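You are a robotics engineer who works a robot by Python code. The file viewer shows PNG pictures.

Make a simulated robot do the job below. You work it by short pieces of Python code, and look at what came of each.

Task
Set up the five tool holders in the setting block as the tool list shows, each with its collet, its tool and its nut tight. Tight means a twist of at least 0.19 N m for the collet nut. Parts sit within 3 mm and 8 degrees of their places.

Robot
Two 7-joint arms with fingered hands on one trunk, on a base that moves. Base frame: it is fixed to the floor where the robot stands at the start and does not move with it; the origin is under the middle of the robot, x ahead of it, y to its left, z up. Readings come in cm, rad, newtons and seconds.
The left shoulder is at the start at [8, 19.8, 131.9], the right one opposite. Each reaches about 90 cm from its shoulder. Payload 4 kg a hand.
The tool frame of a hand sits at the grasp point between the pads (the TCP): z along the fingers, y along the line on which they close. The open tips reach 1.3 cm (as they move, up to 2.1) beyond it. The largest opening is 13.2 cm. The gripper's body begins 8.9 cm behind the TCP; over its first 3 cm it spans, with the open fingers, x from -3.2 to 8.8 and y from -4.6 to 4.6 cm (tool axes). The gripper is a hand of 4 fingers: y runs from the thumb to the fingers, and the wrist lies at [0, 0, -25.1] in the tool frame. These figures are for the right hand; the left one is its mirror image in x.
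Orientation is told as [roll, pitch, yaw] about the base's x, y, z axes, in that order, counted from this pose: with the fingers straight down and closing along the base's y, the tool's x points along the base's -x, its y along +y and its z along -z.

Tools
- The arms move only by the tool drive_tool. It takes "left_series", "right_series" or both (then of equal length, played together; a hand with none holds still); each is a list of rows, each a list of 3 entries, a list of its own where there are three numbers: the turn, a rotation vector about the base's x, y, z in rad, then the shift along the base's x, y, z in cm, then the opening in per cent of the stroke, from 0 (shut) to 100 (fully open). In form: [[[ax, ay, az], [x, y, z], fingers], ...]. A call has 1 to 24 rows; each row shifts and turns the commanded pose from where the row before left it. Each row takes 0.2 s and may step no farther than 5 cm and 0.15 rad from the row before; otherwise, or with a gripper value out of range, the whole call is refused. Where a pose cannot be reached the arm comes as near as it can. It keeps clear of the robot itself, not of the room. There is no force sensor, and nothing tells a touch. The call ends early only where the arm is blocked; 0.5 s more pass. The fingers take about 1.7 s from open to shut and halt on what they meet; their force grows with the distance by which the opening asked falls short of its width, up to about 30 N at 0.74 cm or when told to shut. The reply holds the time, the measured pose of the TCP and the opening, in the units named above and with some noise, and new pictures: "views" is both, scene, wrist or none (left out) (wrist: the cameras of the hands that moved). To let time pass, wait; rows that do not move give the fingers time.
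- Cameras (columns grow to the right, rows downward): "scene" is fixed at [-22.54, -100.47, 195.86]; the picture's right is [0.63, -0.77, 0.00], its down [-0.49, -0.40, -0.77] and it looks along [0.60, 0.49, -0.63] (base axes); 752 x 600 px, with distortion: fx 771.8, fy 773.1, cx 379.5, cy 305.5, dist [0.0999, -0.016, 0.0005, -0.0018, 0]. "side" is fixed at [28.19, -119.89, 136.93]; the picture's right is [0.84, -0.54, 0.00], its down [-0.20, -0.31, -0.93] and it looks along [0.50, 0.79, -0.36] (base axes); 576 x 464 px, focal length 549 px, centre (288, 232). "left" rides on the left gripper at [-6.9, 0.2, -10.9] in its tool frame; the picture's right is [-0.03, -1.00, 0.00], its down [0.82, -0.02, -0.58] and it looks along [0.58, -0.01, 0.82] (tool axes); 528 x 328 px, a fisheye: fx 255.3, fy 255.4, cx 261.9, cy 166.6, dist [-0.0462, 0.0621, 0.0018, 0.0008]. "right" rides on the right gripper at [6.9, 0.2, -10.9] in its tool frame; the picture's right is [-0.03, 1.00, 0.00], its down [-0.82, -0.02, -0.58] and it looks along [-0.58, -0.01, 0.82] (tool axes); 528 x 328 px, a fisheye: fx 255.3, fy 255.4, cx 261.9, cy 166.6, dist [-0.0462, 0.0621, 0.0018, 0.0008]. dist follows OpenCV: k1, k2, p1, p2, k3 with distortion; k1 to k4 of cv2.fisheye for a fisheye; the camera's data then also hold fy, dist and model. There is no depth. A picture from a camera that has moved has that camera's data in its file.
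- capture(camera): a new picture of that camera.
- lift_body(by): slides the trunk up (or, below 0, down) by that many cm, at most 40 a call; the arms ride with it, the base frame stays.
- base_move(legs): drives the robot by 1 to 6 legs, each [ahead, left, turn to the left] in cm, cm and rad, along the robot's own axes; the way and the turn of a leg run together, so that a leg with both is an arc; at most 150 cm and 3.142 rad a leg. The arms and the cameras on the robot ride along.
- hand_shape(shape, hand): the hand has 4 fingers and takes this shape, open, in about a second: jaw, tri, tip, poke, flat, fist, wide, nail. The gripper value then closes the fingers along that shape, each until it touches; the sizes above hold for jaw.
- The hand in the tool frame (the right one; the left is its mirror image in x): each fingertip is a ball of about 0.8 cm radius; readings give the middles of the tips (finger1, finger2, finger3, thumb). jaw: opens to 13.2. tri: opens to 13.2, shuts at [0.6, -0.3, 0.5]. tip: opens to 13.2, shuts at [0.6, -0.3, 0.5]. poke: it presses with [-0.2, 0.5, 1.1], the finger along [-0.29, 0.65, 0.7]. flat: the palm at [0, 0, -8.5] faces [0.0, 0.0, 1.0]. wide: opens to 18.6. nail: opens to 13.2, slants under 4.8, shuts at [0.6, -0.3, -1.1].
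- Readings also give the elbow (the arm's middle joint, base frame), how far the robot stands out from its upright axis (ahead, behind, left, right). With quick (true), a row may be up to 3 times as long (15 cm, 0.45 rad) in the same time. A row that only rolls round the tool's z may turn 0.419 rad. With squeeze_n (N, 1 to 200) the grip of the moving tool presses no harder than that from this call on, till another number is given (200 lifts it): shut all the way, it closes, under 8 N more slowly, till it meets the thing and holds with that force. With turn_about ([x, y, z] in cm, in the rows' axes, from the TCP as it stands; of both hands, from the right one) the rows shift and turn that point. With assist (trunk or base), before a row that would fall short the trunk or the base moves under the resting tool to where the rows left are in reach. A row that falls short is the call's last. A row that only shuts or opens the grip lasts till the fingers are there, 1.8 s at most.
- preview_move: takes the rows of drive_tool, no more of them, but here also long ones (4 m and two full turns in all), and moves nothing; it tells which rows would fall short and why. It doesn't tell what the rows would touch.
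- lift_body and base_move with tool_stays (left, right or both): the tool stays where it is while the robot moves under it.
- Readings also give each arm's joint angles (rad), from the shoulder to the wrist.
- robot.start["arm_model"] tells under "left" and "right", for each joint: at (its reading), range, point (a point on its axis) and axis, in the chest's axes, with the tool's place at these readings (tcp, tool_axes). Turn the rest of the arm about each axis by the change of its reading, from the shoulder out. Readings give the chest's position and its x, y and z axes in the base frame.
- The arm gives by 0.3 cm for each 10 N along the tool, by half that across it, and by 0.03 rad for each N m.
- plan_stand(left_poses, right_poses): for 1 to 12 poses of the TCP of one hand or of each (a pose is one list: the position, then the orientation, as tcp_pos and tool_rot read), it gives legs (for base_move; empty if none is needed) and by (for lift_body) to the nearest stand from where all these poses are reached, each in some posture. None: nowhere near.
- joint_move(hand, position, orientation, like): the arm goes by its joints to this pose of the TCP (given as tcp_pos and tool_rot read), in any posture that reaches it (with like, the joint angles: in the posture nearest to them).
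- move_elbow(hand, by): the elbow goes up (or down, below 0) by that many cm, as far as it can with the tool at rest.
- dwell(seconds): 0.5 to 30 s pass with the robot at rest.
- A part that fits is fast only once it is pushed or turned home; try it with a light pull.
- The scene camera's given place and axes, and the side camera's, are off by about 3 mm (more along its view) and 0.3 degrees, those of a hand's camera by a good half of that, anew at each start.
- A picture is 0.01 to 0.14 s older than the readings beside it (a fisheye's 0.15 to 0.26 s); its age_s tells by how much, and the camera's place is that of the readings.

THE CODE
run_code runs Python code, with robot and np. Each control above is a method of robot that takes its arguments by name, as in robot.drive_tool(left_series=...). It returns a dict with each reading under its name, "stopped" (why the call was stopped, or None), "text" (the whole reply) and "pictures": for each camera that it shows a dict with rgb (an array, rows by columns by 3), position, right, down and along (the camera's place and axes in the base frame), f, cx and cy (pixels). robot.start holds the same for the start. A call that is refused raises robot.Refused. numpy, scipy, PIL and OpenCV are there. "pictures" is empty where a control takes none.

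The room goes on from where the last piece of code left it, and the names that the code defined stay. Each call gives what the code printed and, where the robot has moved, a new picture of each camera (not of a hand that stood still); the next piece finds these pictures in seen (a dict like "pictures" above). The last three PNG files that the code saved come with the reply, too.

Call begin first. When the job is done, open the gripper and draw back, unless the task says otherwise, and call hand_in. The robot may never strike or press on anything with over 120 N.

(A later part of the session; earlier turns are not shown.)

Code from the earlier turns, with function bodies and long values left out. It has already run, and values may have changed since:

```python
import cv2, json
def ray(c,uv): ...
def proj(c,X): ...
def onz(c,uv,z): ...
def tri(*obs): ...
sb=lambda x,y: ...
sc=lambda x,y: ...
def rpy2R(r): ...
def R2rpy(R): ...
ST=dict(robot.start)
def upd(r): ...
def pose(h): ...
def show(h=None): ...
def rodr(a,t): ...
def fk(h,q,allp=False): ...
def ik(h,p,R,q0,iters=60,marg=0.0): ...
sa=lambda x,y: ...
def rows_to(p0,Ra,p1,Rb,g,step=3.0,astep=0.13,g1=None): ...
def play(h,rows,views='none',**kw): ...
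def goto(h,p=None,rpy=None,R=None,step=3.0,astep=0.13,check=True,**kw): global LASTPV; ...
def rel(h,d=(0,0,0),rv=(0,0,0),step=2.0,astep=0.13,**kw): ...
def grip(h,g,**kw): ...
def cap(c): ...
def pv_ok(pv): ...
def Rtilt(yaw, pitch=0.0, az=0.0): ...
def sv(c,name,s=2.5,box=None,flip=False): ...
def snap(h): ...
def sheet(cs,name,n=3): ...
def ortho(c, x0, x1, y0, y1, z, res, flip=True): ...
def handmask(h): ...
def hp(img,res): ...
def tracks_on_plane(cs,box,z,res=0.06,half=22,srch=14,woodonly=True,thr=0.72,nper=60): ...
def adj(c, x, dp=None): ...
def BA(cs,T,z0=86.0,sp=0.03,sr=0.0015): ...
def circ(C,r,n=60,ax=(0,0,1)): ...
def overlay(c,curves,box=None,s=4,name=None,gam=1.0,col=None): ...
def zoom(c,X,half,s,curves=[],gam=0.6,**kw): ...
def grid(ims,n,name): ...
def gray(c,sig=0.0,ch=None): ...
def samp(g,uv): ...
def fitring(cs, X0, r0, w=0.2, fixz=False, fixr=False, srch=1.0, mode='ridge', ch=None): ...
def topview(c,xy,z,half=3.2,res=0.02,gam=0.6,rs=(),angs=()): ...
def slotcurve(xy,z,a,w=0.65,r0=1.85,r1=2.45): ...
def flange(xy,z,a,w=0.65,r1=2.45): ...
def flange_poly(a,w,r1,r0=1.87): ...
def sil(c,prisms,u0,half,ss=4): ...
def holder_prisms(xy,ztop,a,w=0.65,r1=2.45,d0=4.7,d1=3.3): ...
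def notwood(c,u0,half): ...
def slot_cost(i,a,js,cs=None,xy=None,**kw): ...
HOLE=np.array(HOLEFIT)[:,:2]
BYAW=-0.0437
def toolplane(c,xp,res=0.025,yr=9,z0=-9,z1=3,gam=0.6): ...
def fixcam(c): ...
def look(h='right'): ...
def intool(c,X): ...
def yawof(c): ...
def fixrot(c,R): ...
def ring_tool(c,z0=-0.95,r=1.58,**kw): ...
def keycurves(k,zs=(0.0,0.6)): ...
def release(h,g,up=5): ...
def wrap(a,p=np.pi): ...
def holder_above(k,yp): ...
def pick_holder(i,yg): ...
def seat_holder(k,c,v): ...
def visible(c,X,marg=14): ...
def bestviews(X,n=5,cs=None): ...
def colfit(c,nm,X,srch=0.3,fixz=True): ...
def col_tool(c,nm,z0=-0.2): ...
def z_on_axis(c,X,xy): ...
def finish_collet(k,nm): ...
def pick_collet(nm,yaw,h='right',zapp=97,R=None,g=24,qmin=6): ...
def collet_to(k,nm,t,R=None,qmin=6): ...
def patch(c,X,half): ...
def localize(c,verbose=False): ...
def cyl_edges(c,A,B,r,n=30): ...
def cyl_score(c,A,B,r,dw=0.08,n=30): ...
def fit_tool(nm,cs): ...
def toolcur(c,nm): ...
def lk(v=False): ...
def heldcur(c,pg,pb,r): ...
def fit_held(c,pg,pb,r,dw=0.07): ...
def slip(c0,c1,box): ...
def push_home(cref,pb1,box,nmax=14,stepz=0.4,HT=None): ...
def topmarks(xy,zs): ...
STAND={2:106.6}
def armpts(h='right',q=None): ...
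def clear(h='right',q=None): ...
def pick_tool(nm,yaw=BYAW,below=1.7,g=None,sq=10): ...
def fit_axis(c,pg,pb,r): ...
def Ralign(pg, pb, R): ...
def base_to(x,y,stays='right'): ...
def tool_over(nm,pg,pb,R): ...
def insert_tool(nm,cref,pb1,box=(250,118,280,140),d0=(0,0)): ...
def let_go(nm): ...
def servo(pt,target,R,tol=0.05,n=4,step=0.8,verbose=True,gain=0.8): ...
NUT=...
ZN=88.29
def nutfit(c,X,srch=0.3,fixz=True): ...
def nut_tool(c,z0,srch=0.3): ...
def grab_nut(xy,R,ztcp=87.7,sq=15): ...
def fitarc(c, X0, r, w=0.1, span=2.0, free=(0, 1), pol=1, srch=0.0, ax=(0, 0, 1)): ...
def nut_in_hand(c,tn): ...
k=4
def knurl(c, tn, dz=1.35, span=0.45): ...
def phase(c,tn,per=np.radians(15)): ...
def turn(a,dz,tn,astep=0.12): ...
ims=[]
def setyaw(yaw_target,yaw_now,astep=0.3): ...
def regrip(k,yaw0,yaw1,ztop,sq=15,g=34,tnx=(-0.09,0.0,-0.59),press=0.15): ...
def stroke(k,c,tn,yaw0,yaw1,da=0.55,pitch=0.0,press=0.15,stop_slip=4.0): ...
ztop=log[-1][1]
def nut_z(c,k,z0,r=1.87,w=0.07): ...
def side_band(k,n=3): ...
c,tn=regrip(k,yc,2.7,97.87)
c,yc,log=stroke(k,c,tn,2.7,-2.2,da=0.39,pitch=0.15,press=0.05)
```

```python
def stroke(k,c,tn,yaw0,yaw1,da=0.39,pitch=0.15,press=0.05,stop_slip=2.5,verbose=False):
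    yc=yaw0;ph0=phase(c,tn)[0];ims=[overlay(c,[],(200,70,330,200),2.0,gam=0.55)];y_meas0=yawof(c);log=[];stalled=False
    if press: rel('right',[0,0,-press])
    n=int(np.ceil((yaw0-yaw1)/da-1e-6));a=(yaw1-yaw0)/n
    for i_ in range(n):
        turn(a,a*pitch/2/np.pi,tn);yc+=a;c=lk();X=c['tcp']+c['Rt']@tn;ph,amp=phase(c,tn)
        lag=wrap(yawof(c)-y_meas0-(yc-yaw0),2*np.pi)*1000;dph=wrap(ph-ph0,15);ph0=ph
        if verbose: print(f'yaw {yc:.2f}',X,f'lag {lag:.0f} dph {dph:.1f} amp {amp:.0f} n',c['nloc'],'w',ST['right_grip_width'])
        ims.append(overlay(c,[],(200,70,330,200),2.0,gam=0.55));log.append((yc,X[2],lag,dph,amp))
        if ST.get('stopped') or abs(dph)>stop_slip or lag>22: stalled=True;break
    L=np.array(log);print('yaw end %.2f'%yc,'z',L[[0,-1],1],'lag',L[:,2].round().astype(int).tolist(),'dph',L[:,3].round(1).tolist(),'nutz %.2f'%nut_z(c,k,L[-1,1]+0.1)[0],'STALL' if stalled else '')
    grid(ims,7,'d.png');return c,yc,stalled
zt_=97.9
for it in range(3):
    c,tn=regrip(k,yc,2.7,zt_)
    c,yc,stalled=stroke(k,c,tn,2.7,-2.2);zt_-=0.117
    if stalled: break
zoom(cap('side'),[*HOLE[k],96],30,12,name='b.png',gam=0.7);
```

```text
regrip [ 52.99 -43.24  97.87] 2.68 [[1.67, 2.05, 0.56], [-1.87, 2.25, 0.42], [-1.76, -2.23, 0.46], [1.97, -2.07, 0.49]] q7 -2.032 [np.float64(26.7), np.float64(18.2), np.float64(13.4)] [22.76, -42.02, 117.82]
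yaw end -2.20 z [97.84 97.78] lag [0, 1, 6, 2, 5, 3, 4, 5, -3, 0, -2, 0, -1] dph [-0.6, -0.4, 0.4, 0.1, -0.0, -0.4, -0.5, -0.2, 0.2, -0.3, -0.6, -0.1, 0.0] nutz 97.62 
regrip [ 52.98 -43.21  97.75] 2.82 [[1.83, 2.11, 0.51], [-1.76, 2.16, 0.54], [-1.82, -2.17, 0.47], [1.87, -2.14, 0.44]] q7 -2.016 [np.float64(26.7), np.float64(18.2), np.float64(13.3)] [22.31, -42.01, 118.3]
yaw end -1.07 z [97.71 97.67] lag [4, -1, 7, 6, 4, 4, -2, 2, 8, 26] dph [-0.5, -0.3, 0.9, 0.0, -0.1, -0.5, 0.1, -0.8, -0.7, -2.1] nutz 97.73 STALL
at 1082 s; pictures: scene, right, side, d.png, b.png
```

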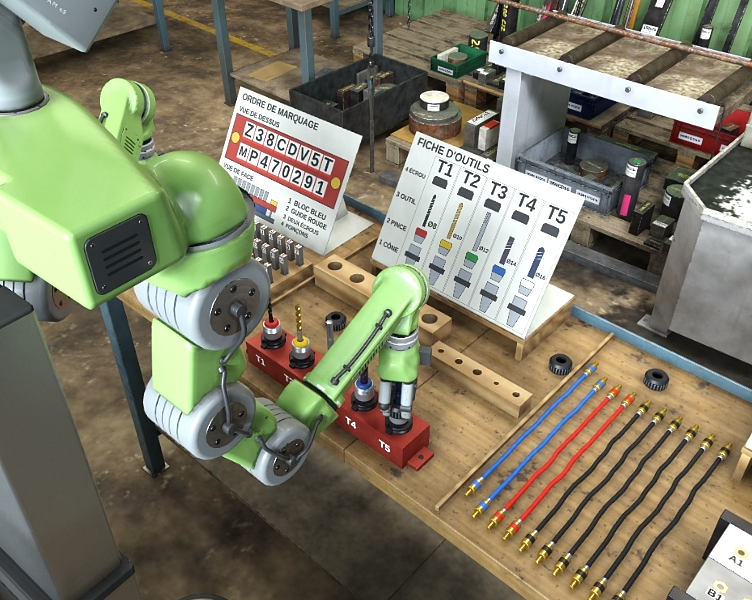

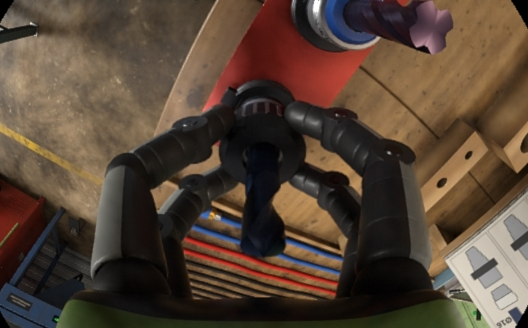

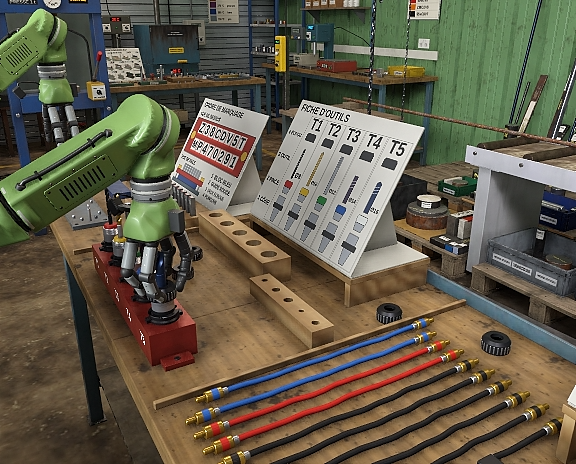

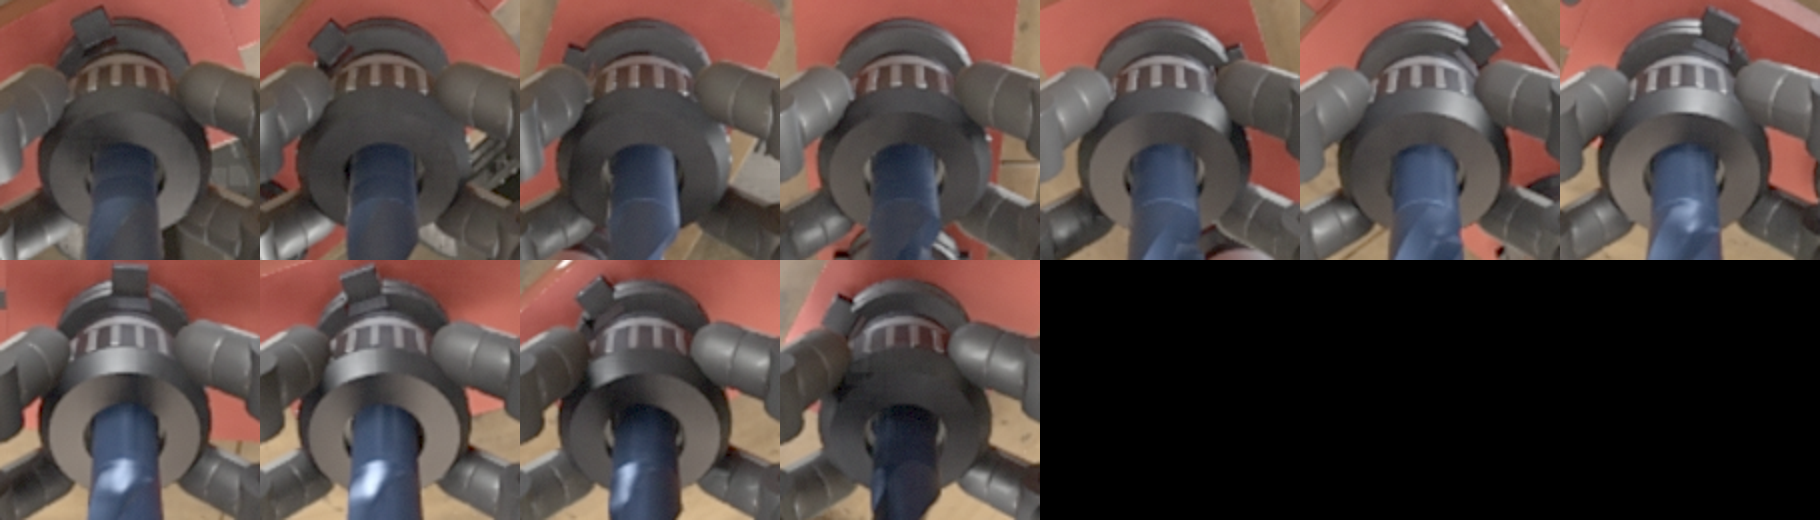

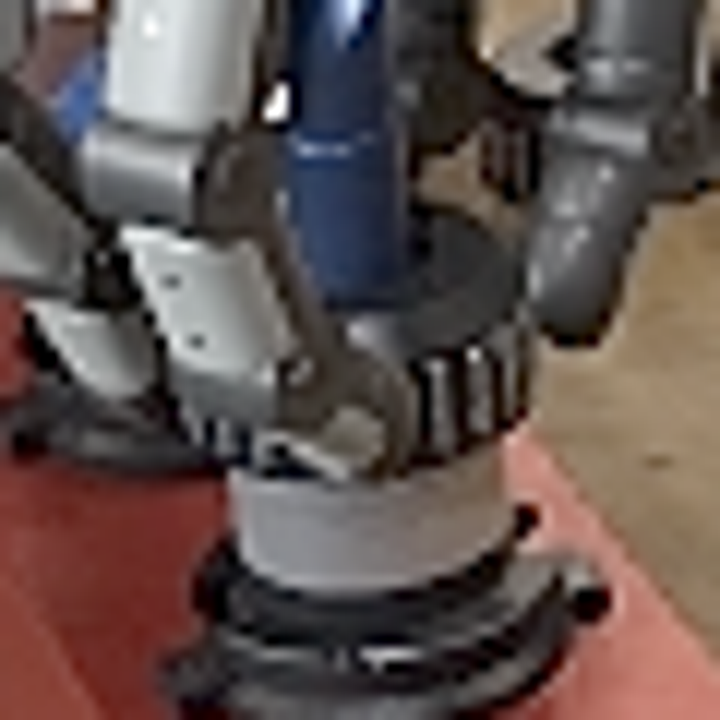

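```python
def verify(k,c,tn,n=3,a=-0.06):
    ph0=phase(c,tn)[0];y0=yawof(c);out=[]
    for i_ in range(n):
        turn(a,0,tn);c=lk();ph=phase(c,tn)[0];dy=wrap(yawof(c)-y0,2*np.pi);y0=yawof(c);dp=wrap(ph-ph0,15);ph0=ph
        print('hand turned %.1f deg, ribs shifted in hand %.1f deg'%(np.degrees(dy),dp),ST['right_grip_width'],ST['right_fingertips']);out.append((dy,dp))
    return c
c=verify(k,c,tn)
y_loaded=yawof(c)
grip('right',34);upd(robot.dwell(seconds=0.5));c=lk();print('spring back mrad',(yawof(c)-y_loaded)*1000,'nutz',nut_z(c,k,97.7))
yc=yawof(c)
```

```text
hand turned -4.1 deg, ribs shifted in hand -3.5 deg 2.83 [[1.76, 1.96, 0.5], [-1.86, 2.21, 0.49], [-1.73, -2.02, 0.51], [1.78, -1.98, 0.37]]
hand turned -3.4 deg, ribs shifted in hand -3.9 deg 2.76 [[1.81, 1.84, 0.53], [-1.86, 2.21, 0.49], [-1.82, -2.11, 0.53], [1.76, -1.85, 0.35]]
hand turned -2.9 deg, ribs shifted in hand -2.1 deg 2.74 [[1.83, 1.8, 0.48], [-1.8, 2.34, 0.51], [-1.82, -2.11, 0.53], [1.76, -1.85, 0.35]]
spring back mrad -23.251135275178747 nutz (np.float64(97.78), np.float32(1.7483956))
at 1088 s; pictures: scene, right, side
```

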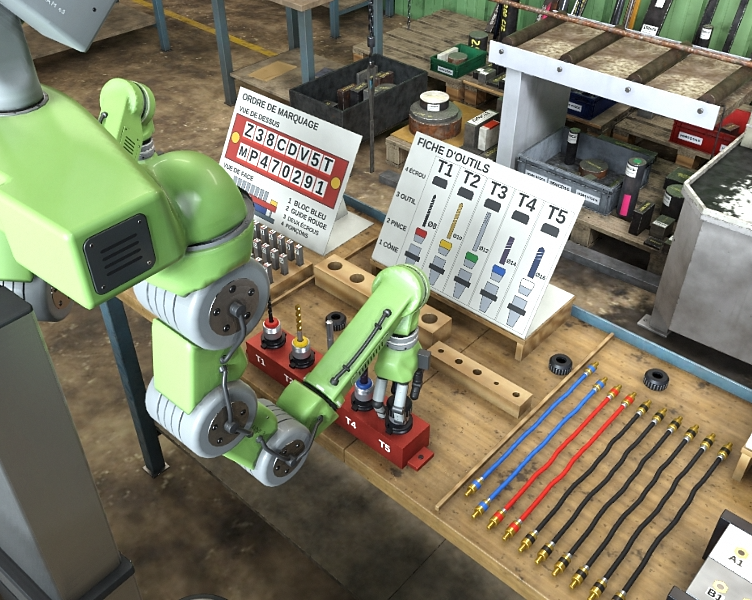

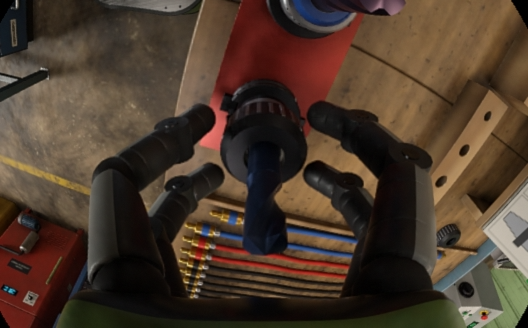

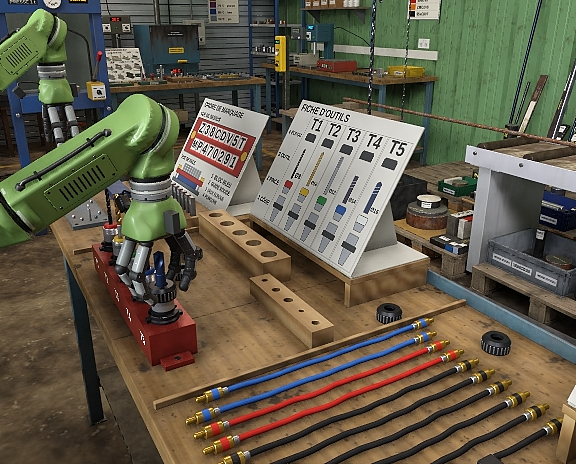

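```python
def leave_nut(k):
    grip('right',36);c=lk();rel('right',[0,0,3],step=1);p=pose('right')[0]
    rel('right',[0,0,109-p[2]],step=2)
    goto('right',[64,p[1],109],rpy=[0,0,BYAW],step=2)
def approach_nut(nm,yaw,zs=(100,95,91.5)):
    R=rpy2R([0,0,yaw]);grip('right',36)
    for z in zs:
        goto('right',[*NUT[nm],z],R=R,step=1.5);cl=clear();print(z,cl,ST['right_elbow'],ST['chest position'][2])
        if z==zs[1]:
            c=lk();v,q=nutfit(c,[*NUT[nm],ZN],srch=0.9);print('nut',v,q);assert q>5;NUT[nm]=v[:2]
        assert min(cl)>3.5
    c=lk();v,q=nutfit(c,[*NUT[nm],ZN],srch=0.3);print('nut',v,q);assert q>5;NUT[nm]=v[:2]
    overlay(c,[circ(v[:3],v[3]),circ(v[:3],1.87)],(160,50,370,220),3,'a.png',gam=0.6)
    return R
leave_nut(4)
goto('right',[*NUT['B'],109]);base_to(2.5,0)
R=approach_nut('B',-0.9)
```

```text
base [2.77, 0.1, -0.005] chest [2.77, -0.03, 143.14] [np.float64(22.0), np.float64(17.3), np.float64(18.3)]
100 [np.float64(18.1), np.float64(11.2), np.float64(11.3)] [34.9, -19.8, 121.99] 142.48
95 [np.float64(17.1), np.float64(9.1), np.float64(7.9)] [34.65, -19.79, 119.84] 141.95
nut [ 65.52 -19.49  88.29   1.03] 10.656120300292969
goto err [-0.13  0.25 -0.12]
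91.5 [np.float64(16.3), np.float64(7.6), np.float64(5.2)] [34.52, -19.61, 118.9] 141.34
nut [ 65.53 -19.49  88.29   1.03] 11.247638702392578
at 1108 s; pictures: scene, right, left, side, a.png
```

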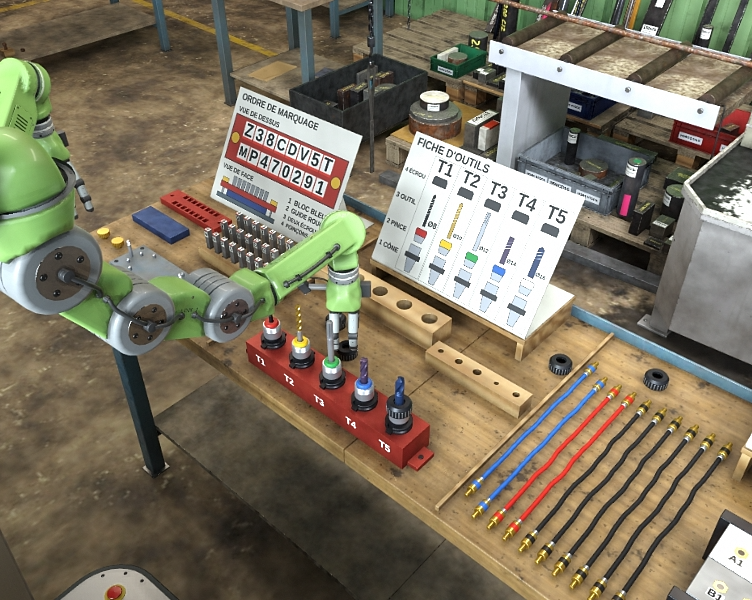

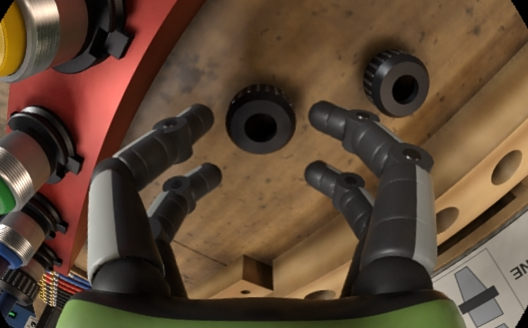

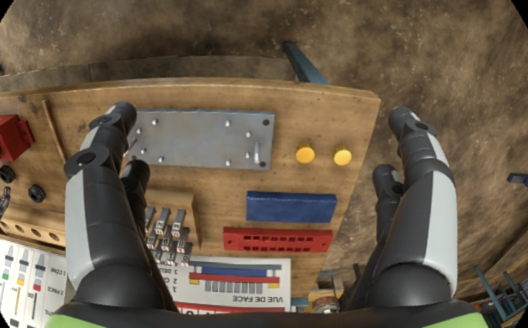

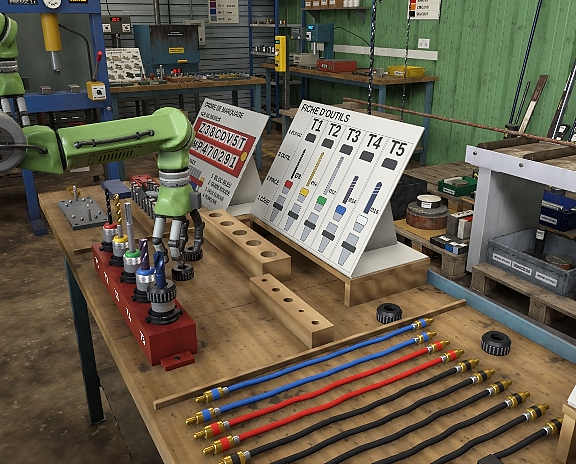

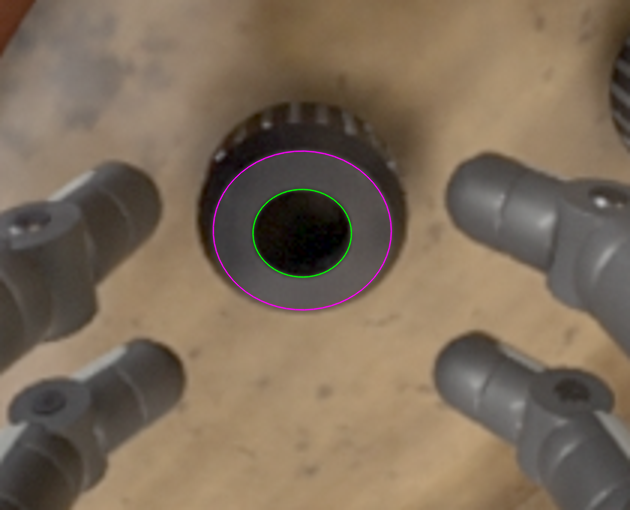

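```python
show()
print(NUT)
```

```text
left [45.41, 42.83, 108.96] [0.001, 0.003, 3.139] w 13.19 q [0.592, -0.248, 1.497, 0.812, 1.871, 2.84, -0.297] elb [21.08, 26.78, 123.3]
right [65.39, -19.25, 91.42] [0.002, 0.0, -0.902] w 4.85 q [-0.009, 0.572, 0.271, 0.782, 2.491, 1.983, 1.827] elb [34.52, -19.61, 118.9]
t 1107.9 base [2.77, 0.09, -0.005] chest [2.85, 0.03, 141.34] trunk [-82.0, 2.0]
{'A': array([ 67.57, -30.66]), 'B': array([ 65.53, -19.49]), 'C': array([ 71.15, -11.35]), 'D': array([ 90.2, -56. ]), 'E': array([ 98.3, -72.6])}
at 1108 s; pictures: none, as the robot has not moved
```

```python
c=lk(True);v,q=nutfit(c,[*NUT['B'],ZN],srch=0.4);print(v,q,intool(c,v[:3]))
overlay(c,[circ(v[:3],v[3]),circ(v[:3],1.87)],(0,0,528,328),2,'a.png',gam=0.6)
from PIL import Image
Image.fromarray(cap('side')['rgb']).resize((1152,928)).save('b.png')
```

```text
loc n 50 dp [ 0.1  -0.03 -0.03] [-0.67  3.59  0.75] med px 0.13703956255378102 sd [0.01 0.01 0.02]
[ 65.52 -19.49  88.29   1.03] 12.322718620300293 [-0.18 -0.11  3.12]
at 1108 s; pictures: scene, side, a.png, b.png
```

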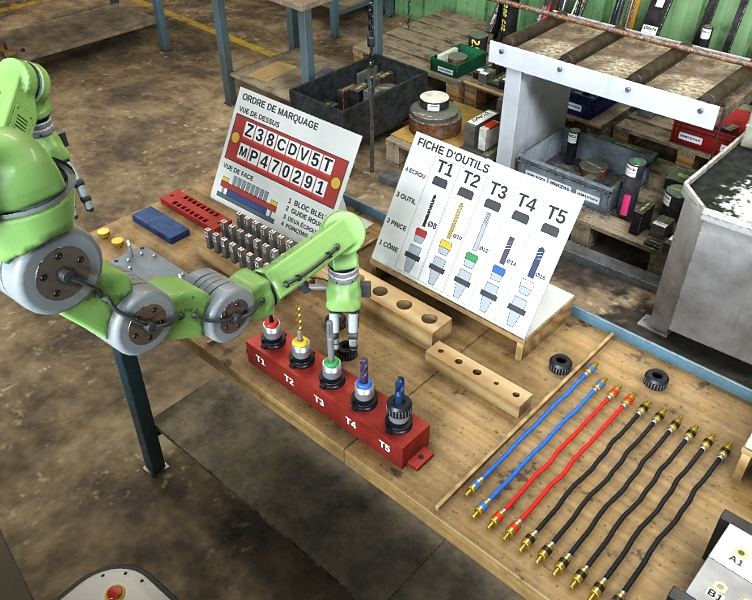

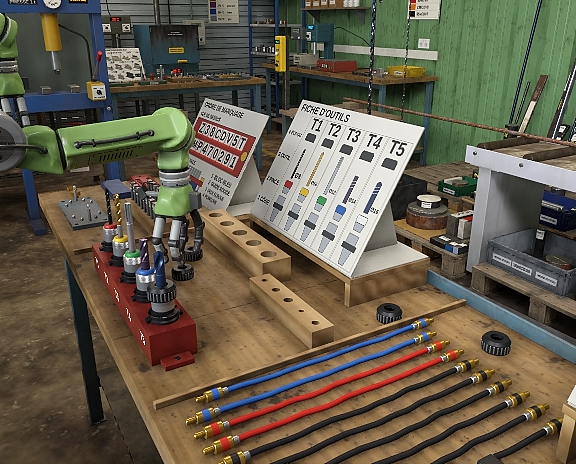

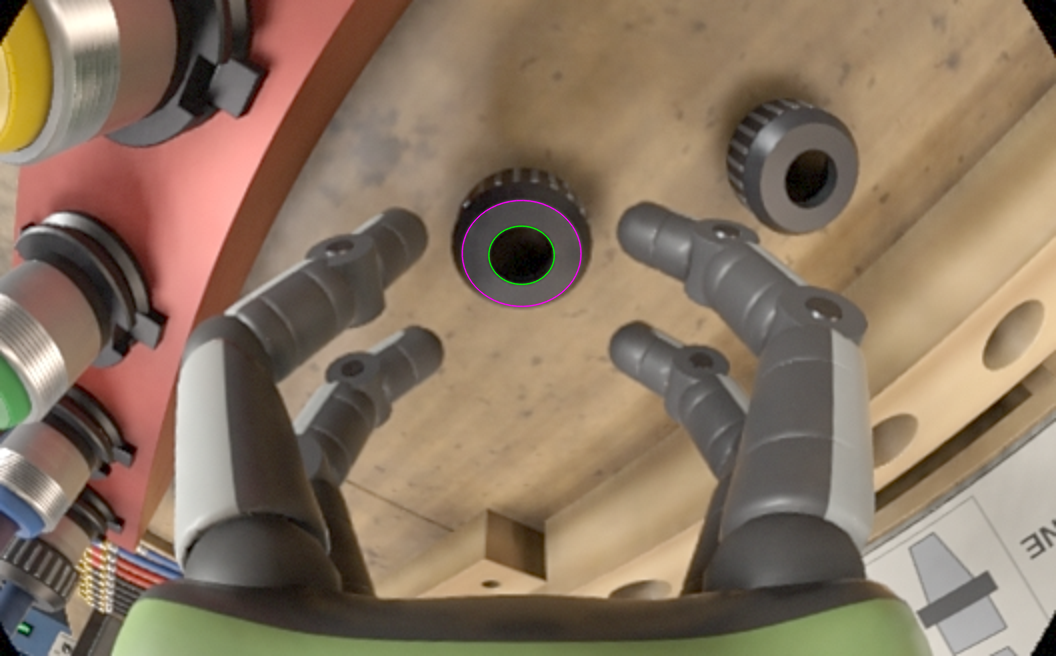

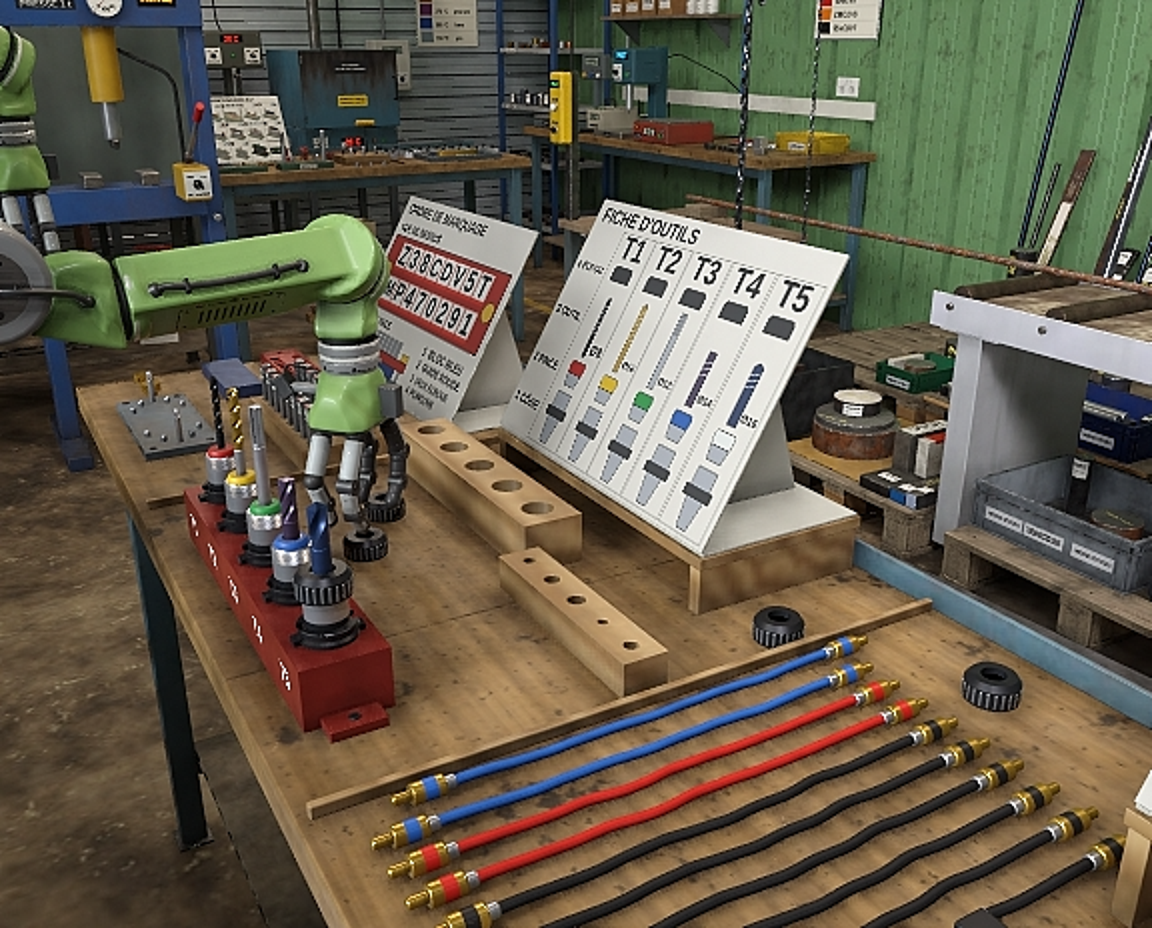

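```python
upd(robot.move_elbow(hand='right',by=3));print(ST['right_elbow'],clear())
tn=grab_nut(NUT['B'],R)
print(tn)
```

```text
[34.29, -19.45, 120.98] [np.float64(17.4), np.float64(8.7), np.float64(6.0)]
 servo e [ 0.   -0.16 -3.75] rv [-0.27 -4.31  0.52] n 49
 servo e [ 0.03 -0.02  0.11] rv [-0.88 -1.16 -0.1 ] n 38
[np.float64(16.5), np.float64(7.4), np.float64(3.3)] [35.29, -19.52, 120.33]
down [ 65.54 -19.49  88.29   1.03] 10.77846908569336 [-0.04  0.02 -0.7 ]
shut [ 65.54 -19.51  88.29   1.02] 11.259478569030762 [-0.06  0.02 -0.76] 2.93 [[1.79, 2.15, 0.39], [-1.77, 2.24, 0.46], [-1.7, -2.07, 0.53], [1.84, -2.0, 0.41]]
up [ 65.66 -19.68  90.41   0.92] [-0.22 -0.03 -0.76] 3.766911268234253
Traceback (most recent call last):
  File "code86", line 2, in <module>
    tn=grab_nut(NUT['B'],R)
  File "code73", line 13, in grab_nut
    assert np.linalg.norm(t3-t2)<0.15
           ^^^^^^^^^^^^^^^^^^^^^^^^^^
AssertionError
at 1116 s; pictures: scene, right, side, b.png
```

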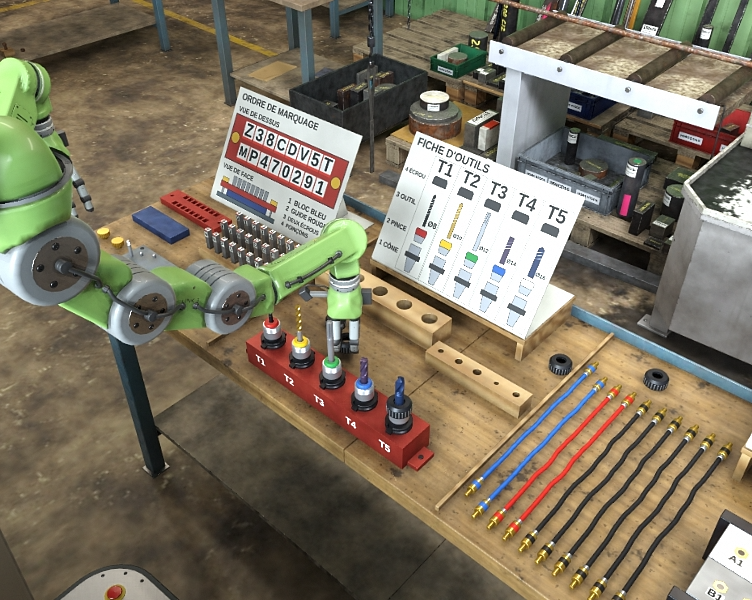

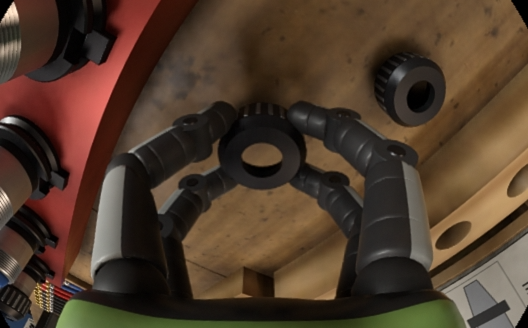

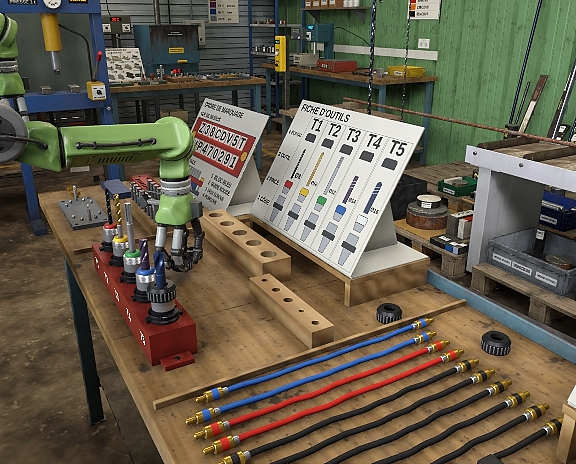

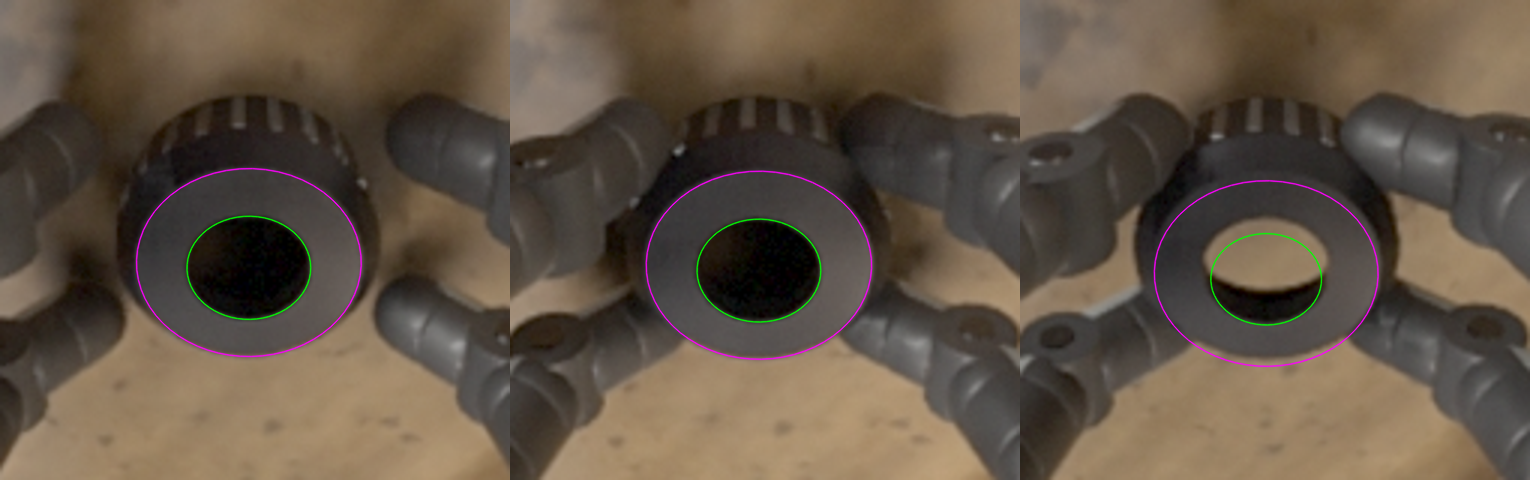

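```python
def grab_nut(xy,R,ztcp=87.7,sq=15):
    c=servo(np.zeros(3),np.r_[xy,ztcp],R,tol=0.1,n=3,step=0.7);print(clear(),ST['right_elbow'])
    v1,q=nutfit(c,[*xy,ZN]);t1=intool(c,v1[:3]);print('down',v1,q,t1);assert q>5 and np.hypot(*t1[:2])<0.25
    grip('right',0,squeeze_n=sq)
    c2=lk();v2,q=nutfit(c2,[*xy,ZN]);t2=intool(c2,v2[:3]);print('shut',v2,q,t2,ST['right_grip_width'],ST['right_fingertips'])
    rel('right',[0,0,2],step=0.5)
    c3=lk();v3=np.r_[c3['tcp']+c3['Rt']@t2,v2[3]]
    grid([overlay(k_,[circ(w[:3],w[3]),circ(w[:3],1.87)],(180,70,350,230),3,gam=0.6) for k_,w in ((c,v1),(c2,v2),(c3,v3))],3,'b.png')
    return t2
def chk(c,tn,f='a.png',extra=[]):
    X=c['tcp']+c['Rt']@tn
    return overlay(c,[circ(X,1.02),circ(X,1.87)]+extra,(160,50,370,240),3,f,gam=0.6)
tn=np.array([-0.06,0.0,-0.74])
p=pose('right')[0]
rel('right',[0,0,110-p[2]],step=2);print(clear(),ST['chest position'])
base_to(8,-13.8)
show()
c=lk();chk(c,tn)
```

```text
[np.float64(20.5), np.float64(16.4), np.float64(17.4)] [2.78, -0.03, 142.58]
base [7.67, -14.08, 0.0] chest [8.09, -13.85, 142.52] [np.float64(17.1), np.float64(14.1), np.float64(15.1)]
left [50.65, 29.09, 108.99] [0.001, 0.003, 3.141] w 13.19 q [0.592, -0.243, 1.426, 0.869, 1.897, 2.812, -0.271] elb [26.56, 13.07, 123.41]
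right [65.58, -19.36, 109.91] [0.003, -0.001, -0.898] w 2.89 q [-0.279, 0.33, 0.908, 0.799, 1.937, 2.763, 1.545] elb [37.01, -27.6, 124.72]
t 1122.8 base [7.67, -14.08, 0.0] chest [8.09, -13.85, 142.52] trunk [-83.5, 0.5]
at 1123 s; pictures: scene, right, left, side, a.png
```

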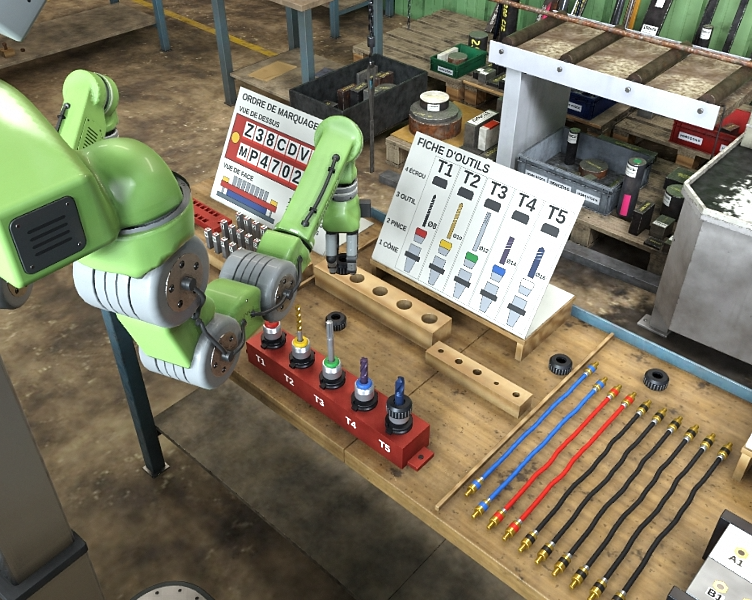

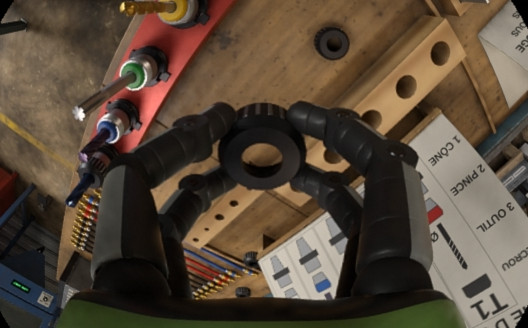

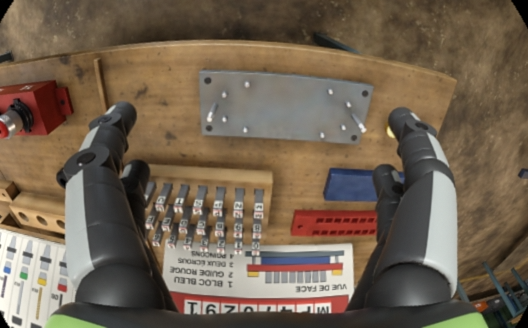

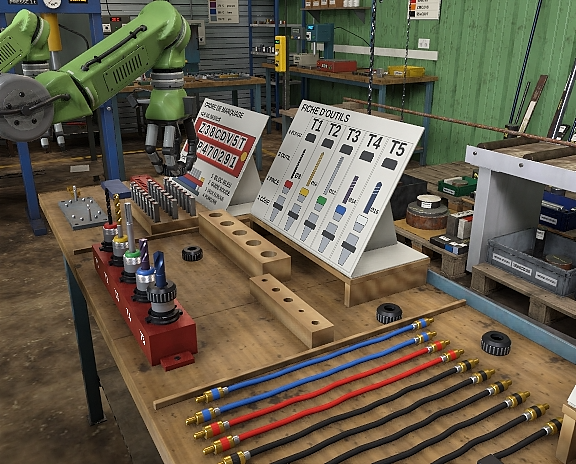

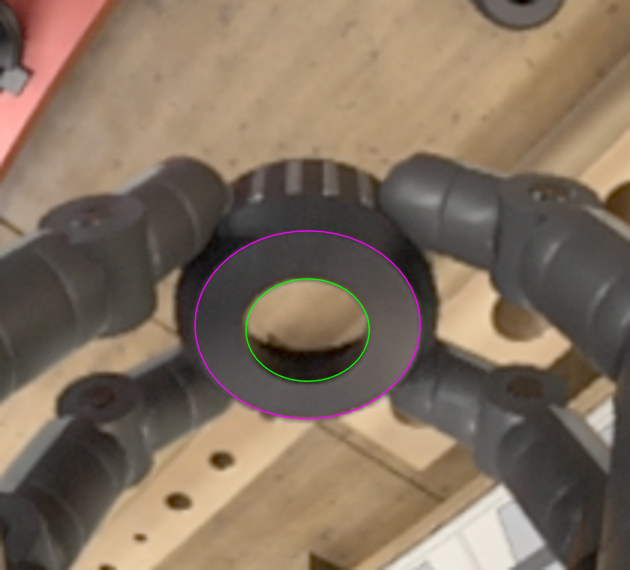

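```python
k=3
goto('right',[HOLE[k][0],HOLE[k][1],111],R=R,step=2)
ims=[];y=-0.9
for yt in (0.55,0.95,1.25,1.55,3.2):
    setyaw(yt,y);y=yt
    s=cap('side');p=pose('right')[0];u=proj(s,p+[0,0,4])
    rt=np.r_[s['right'][:2],0];rt/=np.linalg.norm(rt)
    L=[np.array([p+rt*r_+[0,0,z_] for z_ in np.linspace(-2,9,5)]) for r_ in (-7.8,7.8,-6,6)]
    ims.append(overlay(s,L,(int(u[0]-60),int(u[1]-60),int(u[0]+60),int(u[1]+60)),3.2))
grid(ims,5,'a.png');show('right');print(clear())
```

```text
Traceback (most recent call last):
  File "code88", line 2, in <module>
    goto('right',[HOLE[k][0],HOLE[k][1],111],R=R,step=2)
    ~~~~^^^^^^^^^^^^^^^^^^^^^^^^^^^^^^^^^^^^^^^^^^^^^^^^
  File "code6", line 21, in goto
    if not pv_ok(pv): raise RuntimeError('preview: '+pv['text'])
                      ^^^^^^^^^^^^^^^^^^^^^^^^^^^^^^^^^^^^^^^^^^
RuntimeError: preview: right hand would fall short: row 10 (row 10: joint 3, 6 at its end (1 is at the shoulder); short by 1.1 cm and 0.0 rad; no clear posture reaches the last pose from here; it does with the base 0.0 cm ahead and 10.0 to the left; it does with the tool turned by [0.262, -0.035, 0.0] rad about the base axes; with assist the robot looks for a place from which the rows are in reach)
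right fingertips at the last pose, as now bent (base frame): [[53.6, -32.3, 110.6], [55.9, -35.1, 110.5], [52.6, -37.7, 110.5], [50.4, -34.7, 110.6]]
at 1123 s; pictures: scene, side
```

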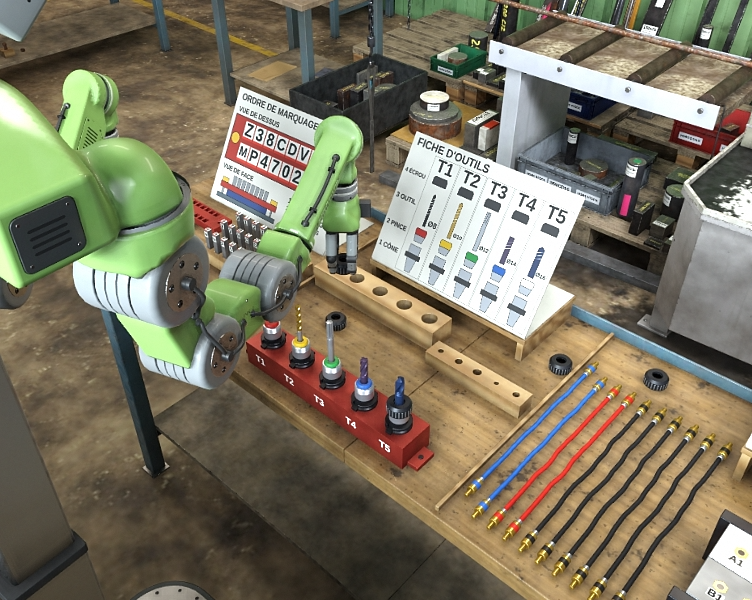

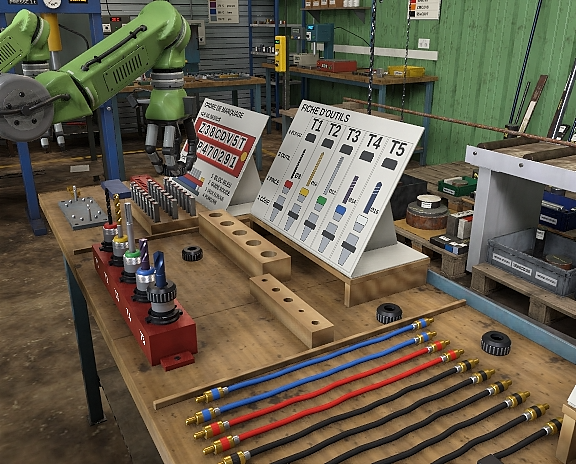

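```python
goto('right',[64,HOLE[k][1],108.5],R=R,step=2)
ims=[];y=-0.9
for yt in (0.55,0.95,1.25,1.55,3.2):
    setyaw(yt,y);y=yt
    s=cap('side');p=pose('right')[0];u=proj(s,p+[0,0,4])
    rt=np.r_[s['right'][:2],0];rt/=np.linalg.norm(rt)
    L=[np.array([p+rt*r_+[0,0,z_] for z_ in np.linspace(-2,9,5)]) for r_ in (-7.8,7.8,-6,6)]
    ims.append(overlay(s,L,(int(u[0]-60),int(u[1]-60),int(u[0]+60),int(u[1]+60)),3.2))
grid(ims,5,'a.png');show('right');print(clear())
```

```text
right [63.95, -34.85, 108.51] [0.001, -0.001, -3.085] w 2.84 q [0.024, 0.051, 1.557, 0.237, 2.274, 2.337, -2.519] elb [33.03, -34.27, 128.96]
t 1134.3 base [7.67, -14.08, 0.0] chest [7.95, -13.97, 141.62] trunk [-84.0, 0.0]
[np.float64(24.3), np.float64(19.0), np.float64(19.8)]
at 1134 s; pictures: scene, right, side, a.png
```

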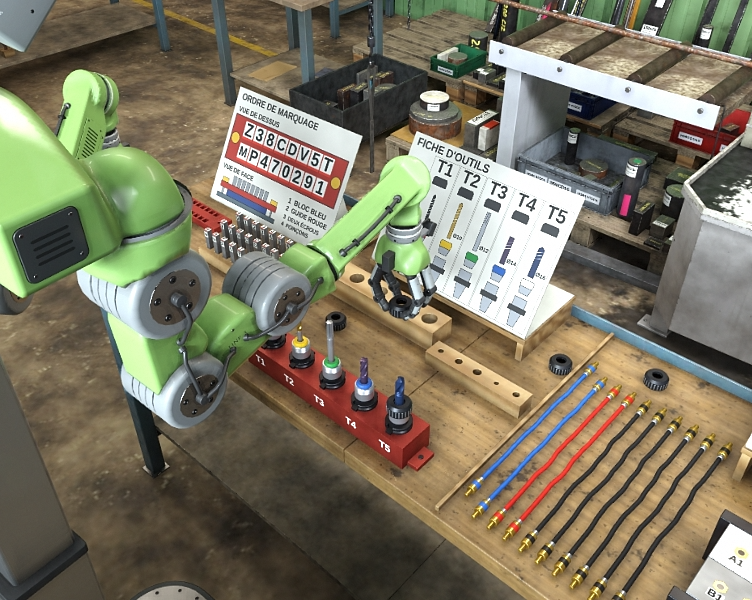

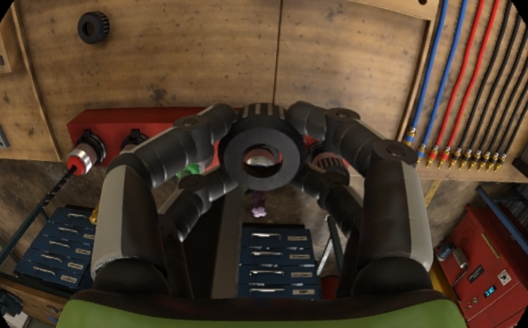

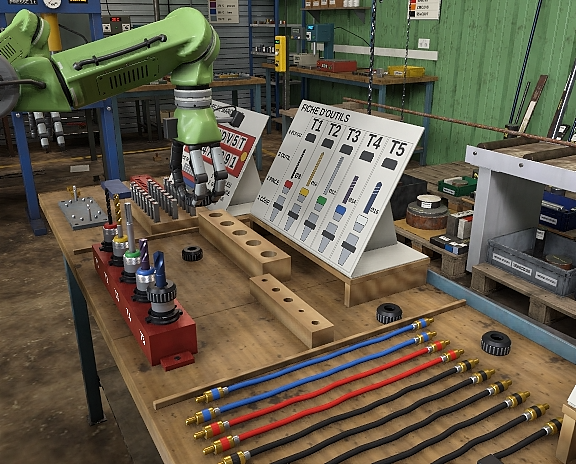

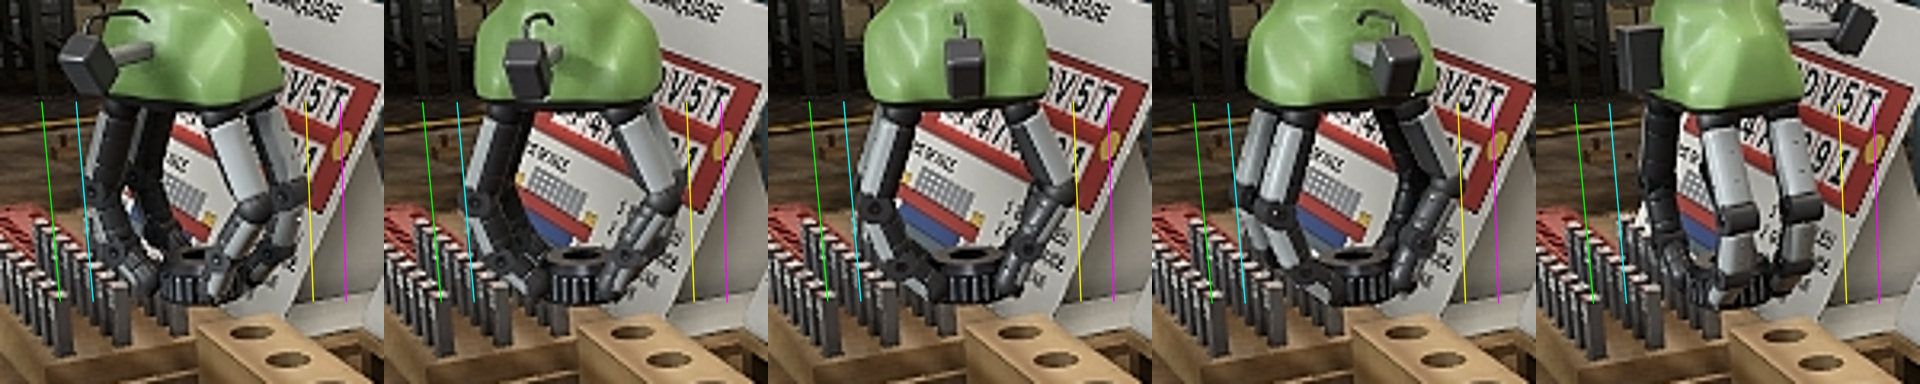

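```python
Y0=3.2;R=rpy2R([0,0,Y0])
goto('right',[HOLE[k][0],HOLE[k][1],106.8],R=R,step=1.5)
ims=[]
def shot(c,tn):
    X=c['tcp']+c['Rt']@tn
    return overlay(c,[circ(X,1.02),circ(np.r_[HOLE[k],STAND[k]-0.1],0.7),circ(np.r_[HOLE[k],97.05],1.55)],(170,40,360,240),2.4,gam=0.6)
for z in (106.5,105.3):
    c=servo(tn,np.r_[HOLE[k],z],R);ims.append(shot(c,tn));print(clear(),ST['right_joint angles'])
grid(ims,4,'a.png')
```

```text
servo e [ 0.12  0.13 -1.  ] rv [ 0.84  0.04 -0.1 ] n 10
 servo e [-0.03 -0.02  0.01] rv [-4.62  1.6  -0.67] n 12
[np.float64(26.6), np.float64(19.6), np.float64(18.5)] [0.03, -0.515, 1.62, 0.922, 1.97, 2.73, -2.833]
 servo e [-0.03 -0.04 -1.21] rv [-4.65  1.74 -0.82] n 12
 servo e [ 0.02 -0.02 -0.08] rv [-4.51  1.53 -0.63] n 12
[np.float64(26.4), np.float64(19.2), np.float64(17.6)] [0.031, -0.51, 1.567, 0.96, 1.997, 2.7, -2.806]
at 1140 s; pictures: scene, right, side, a.png
```

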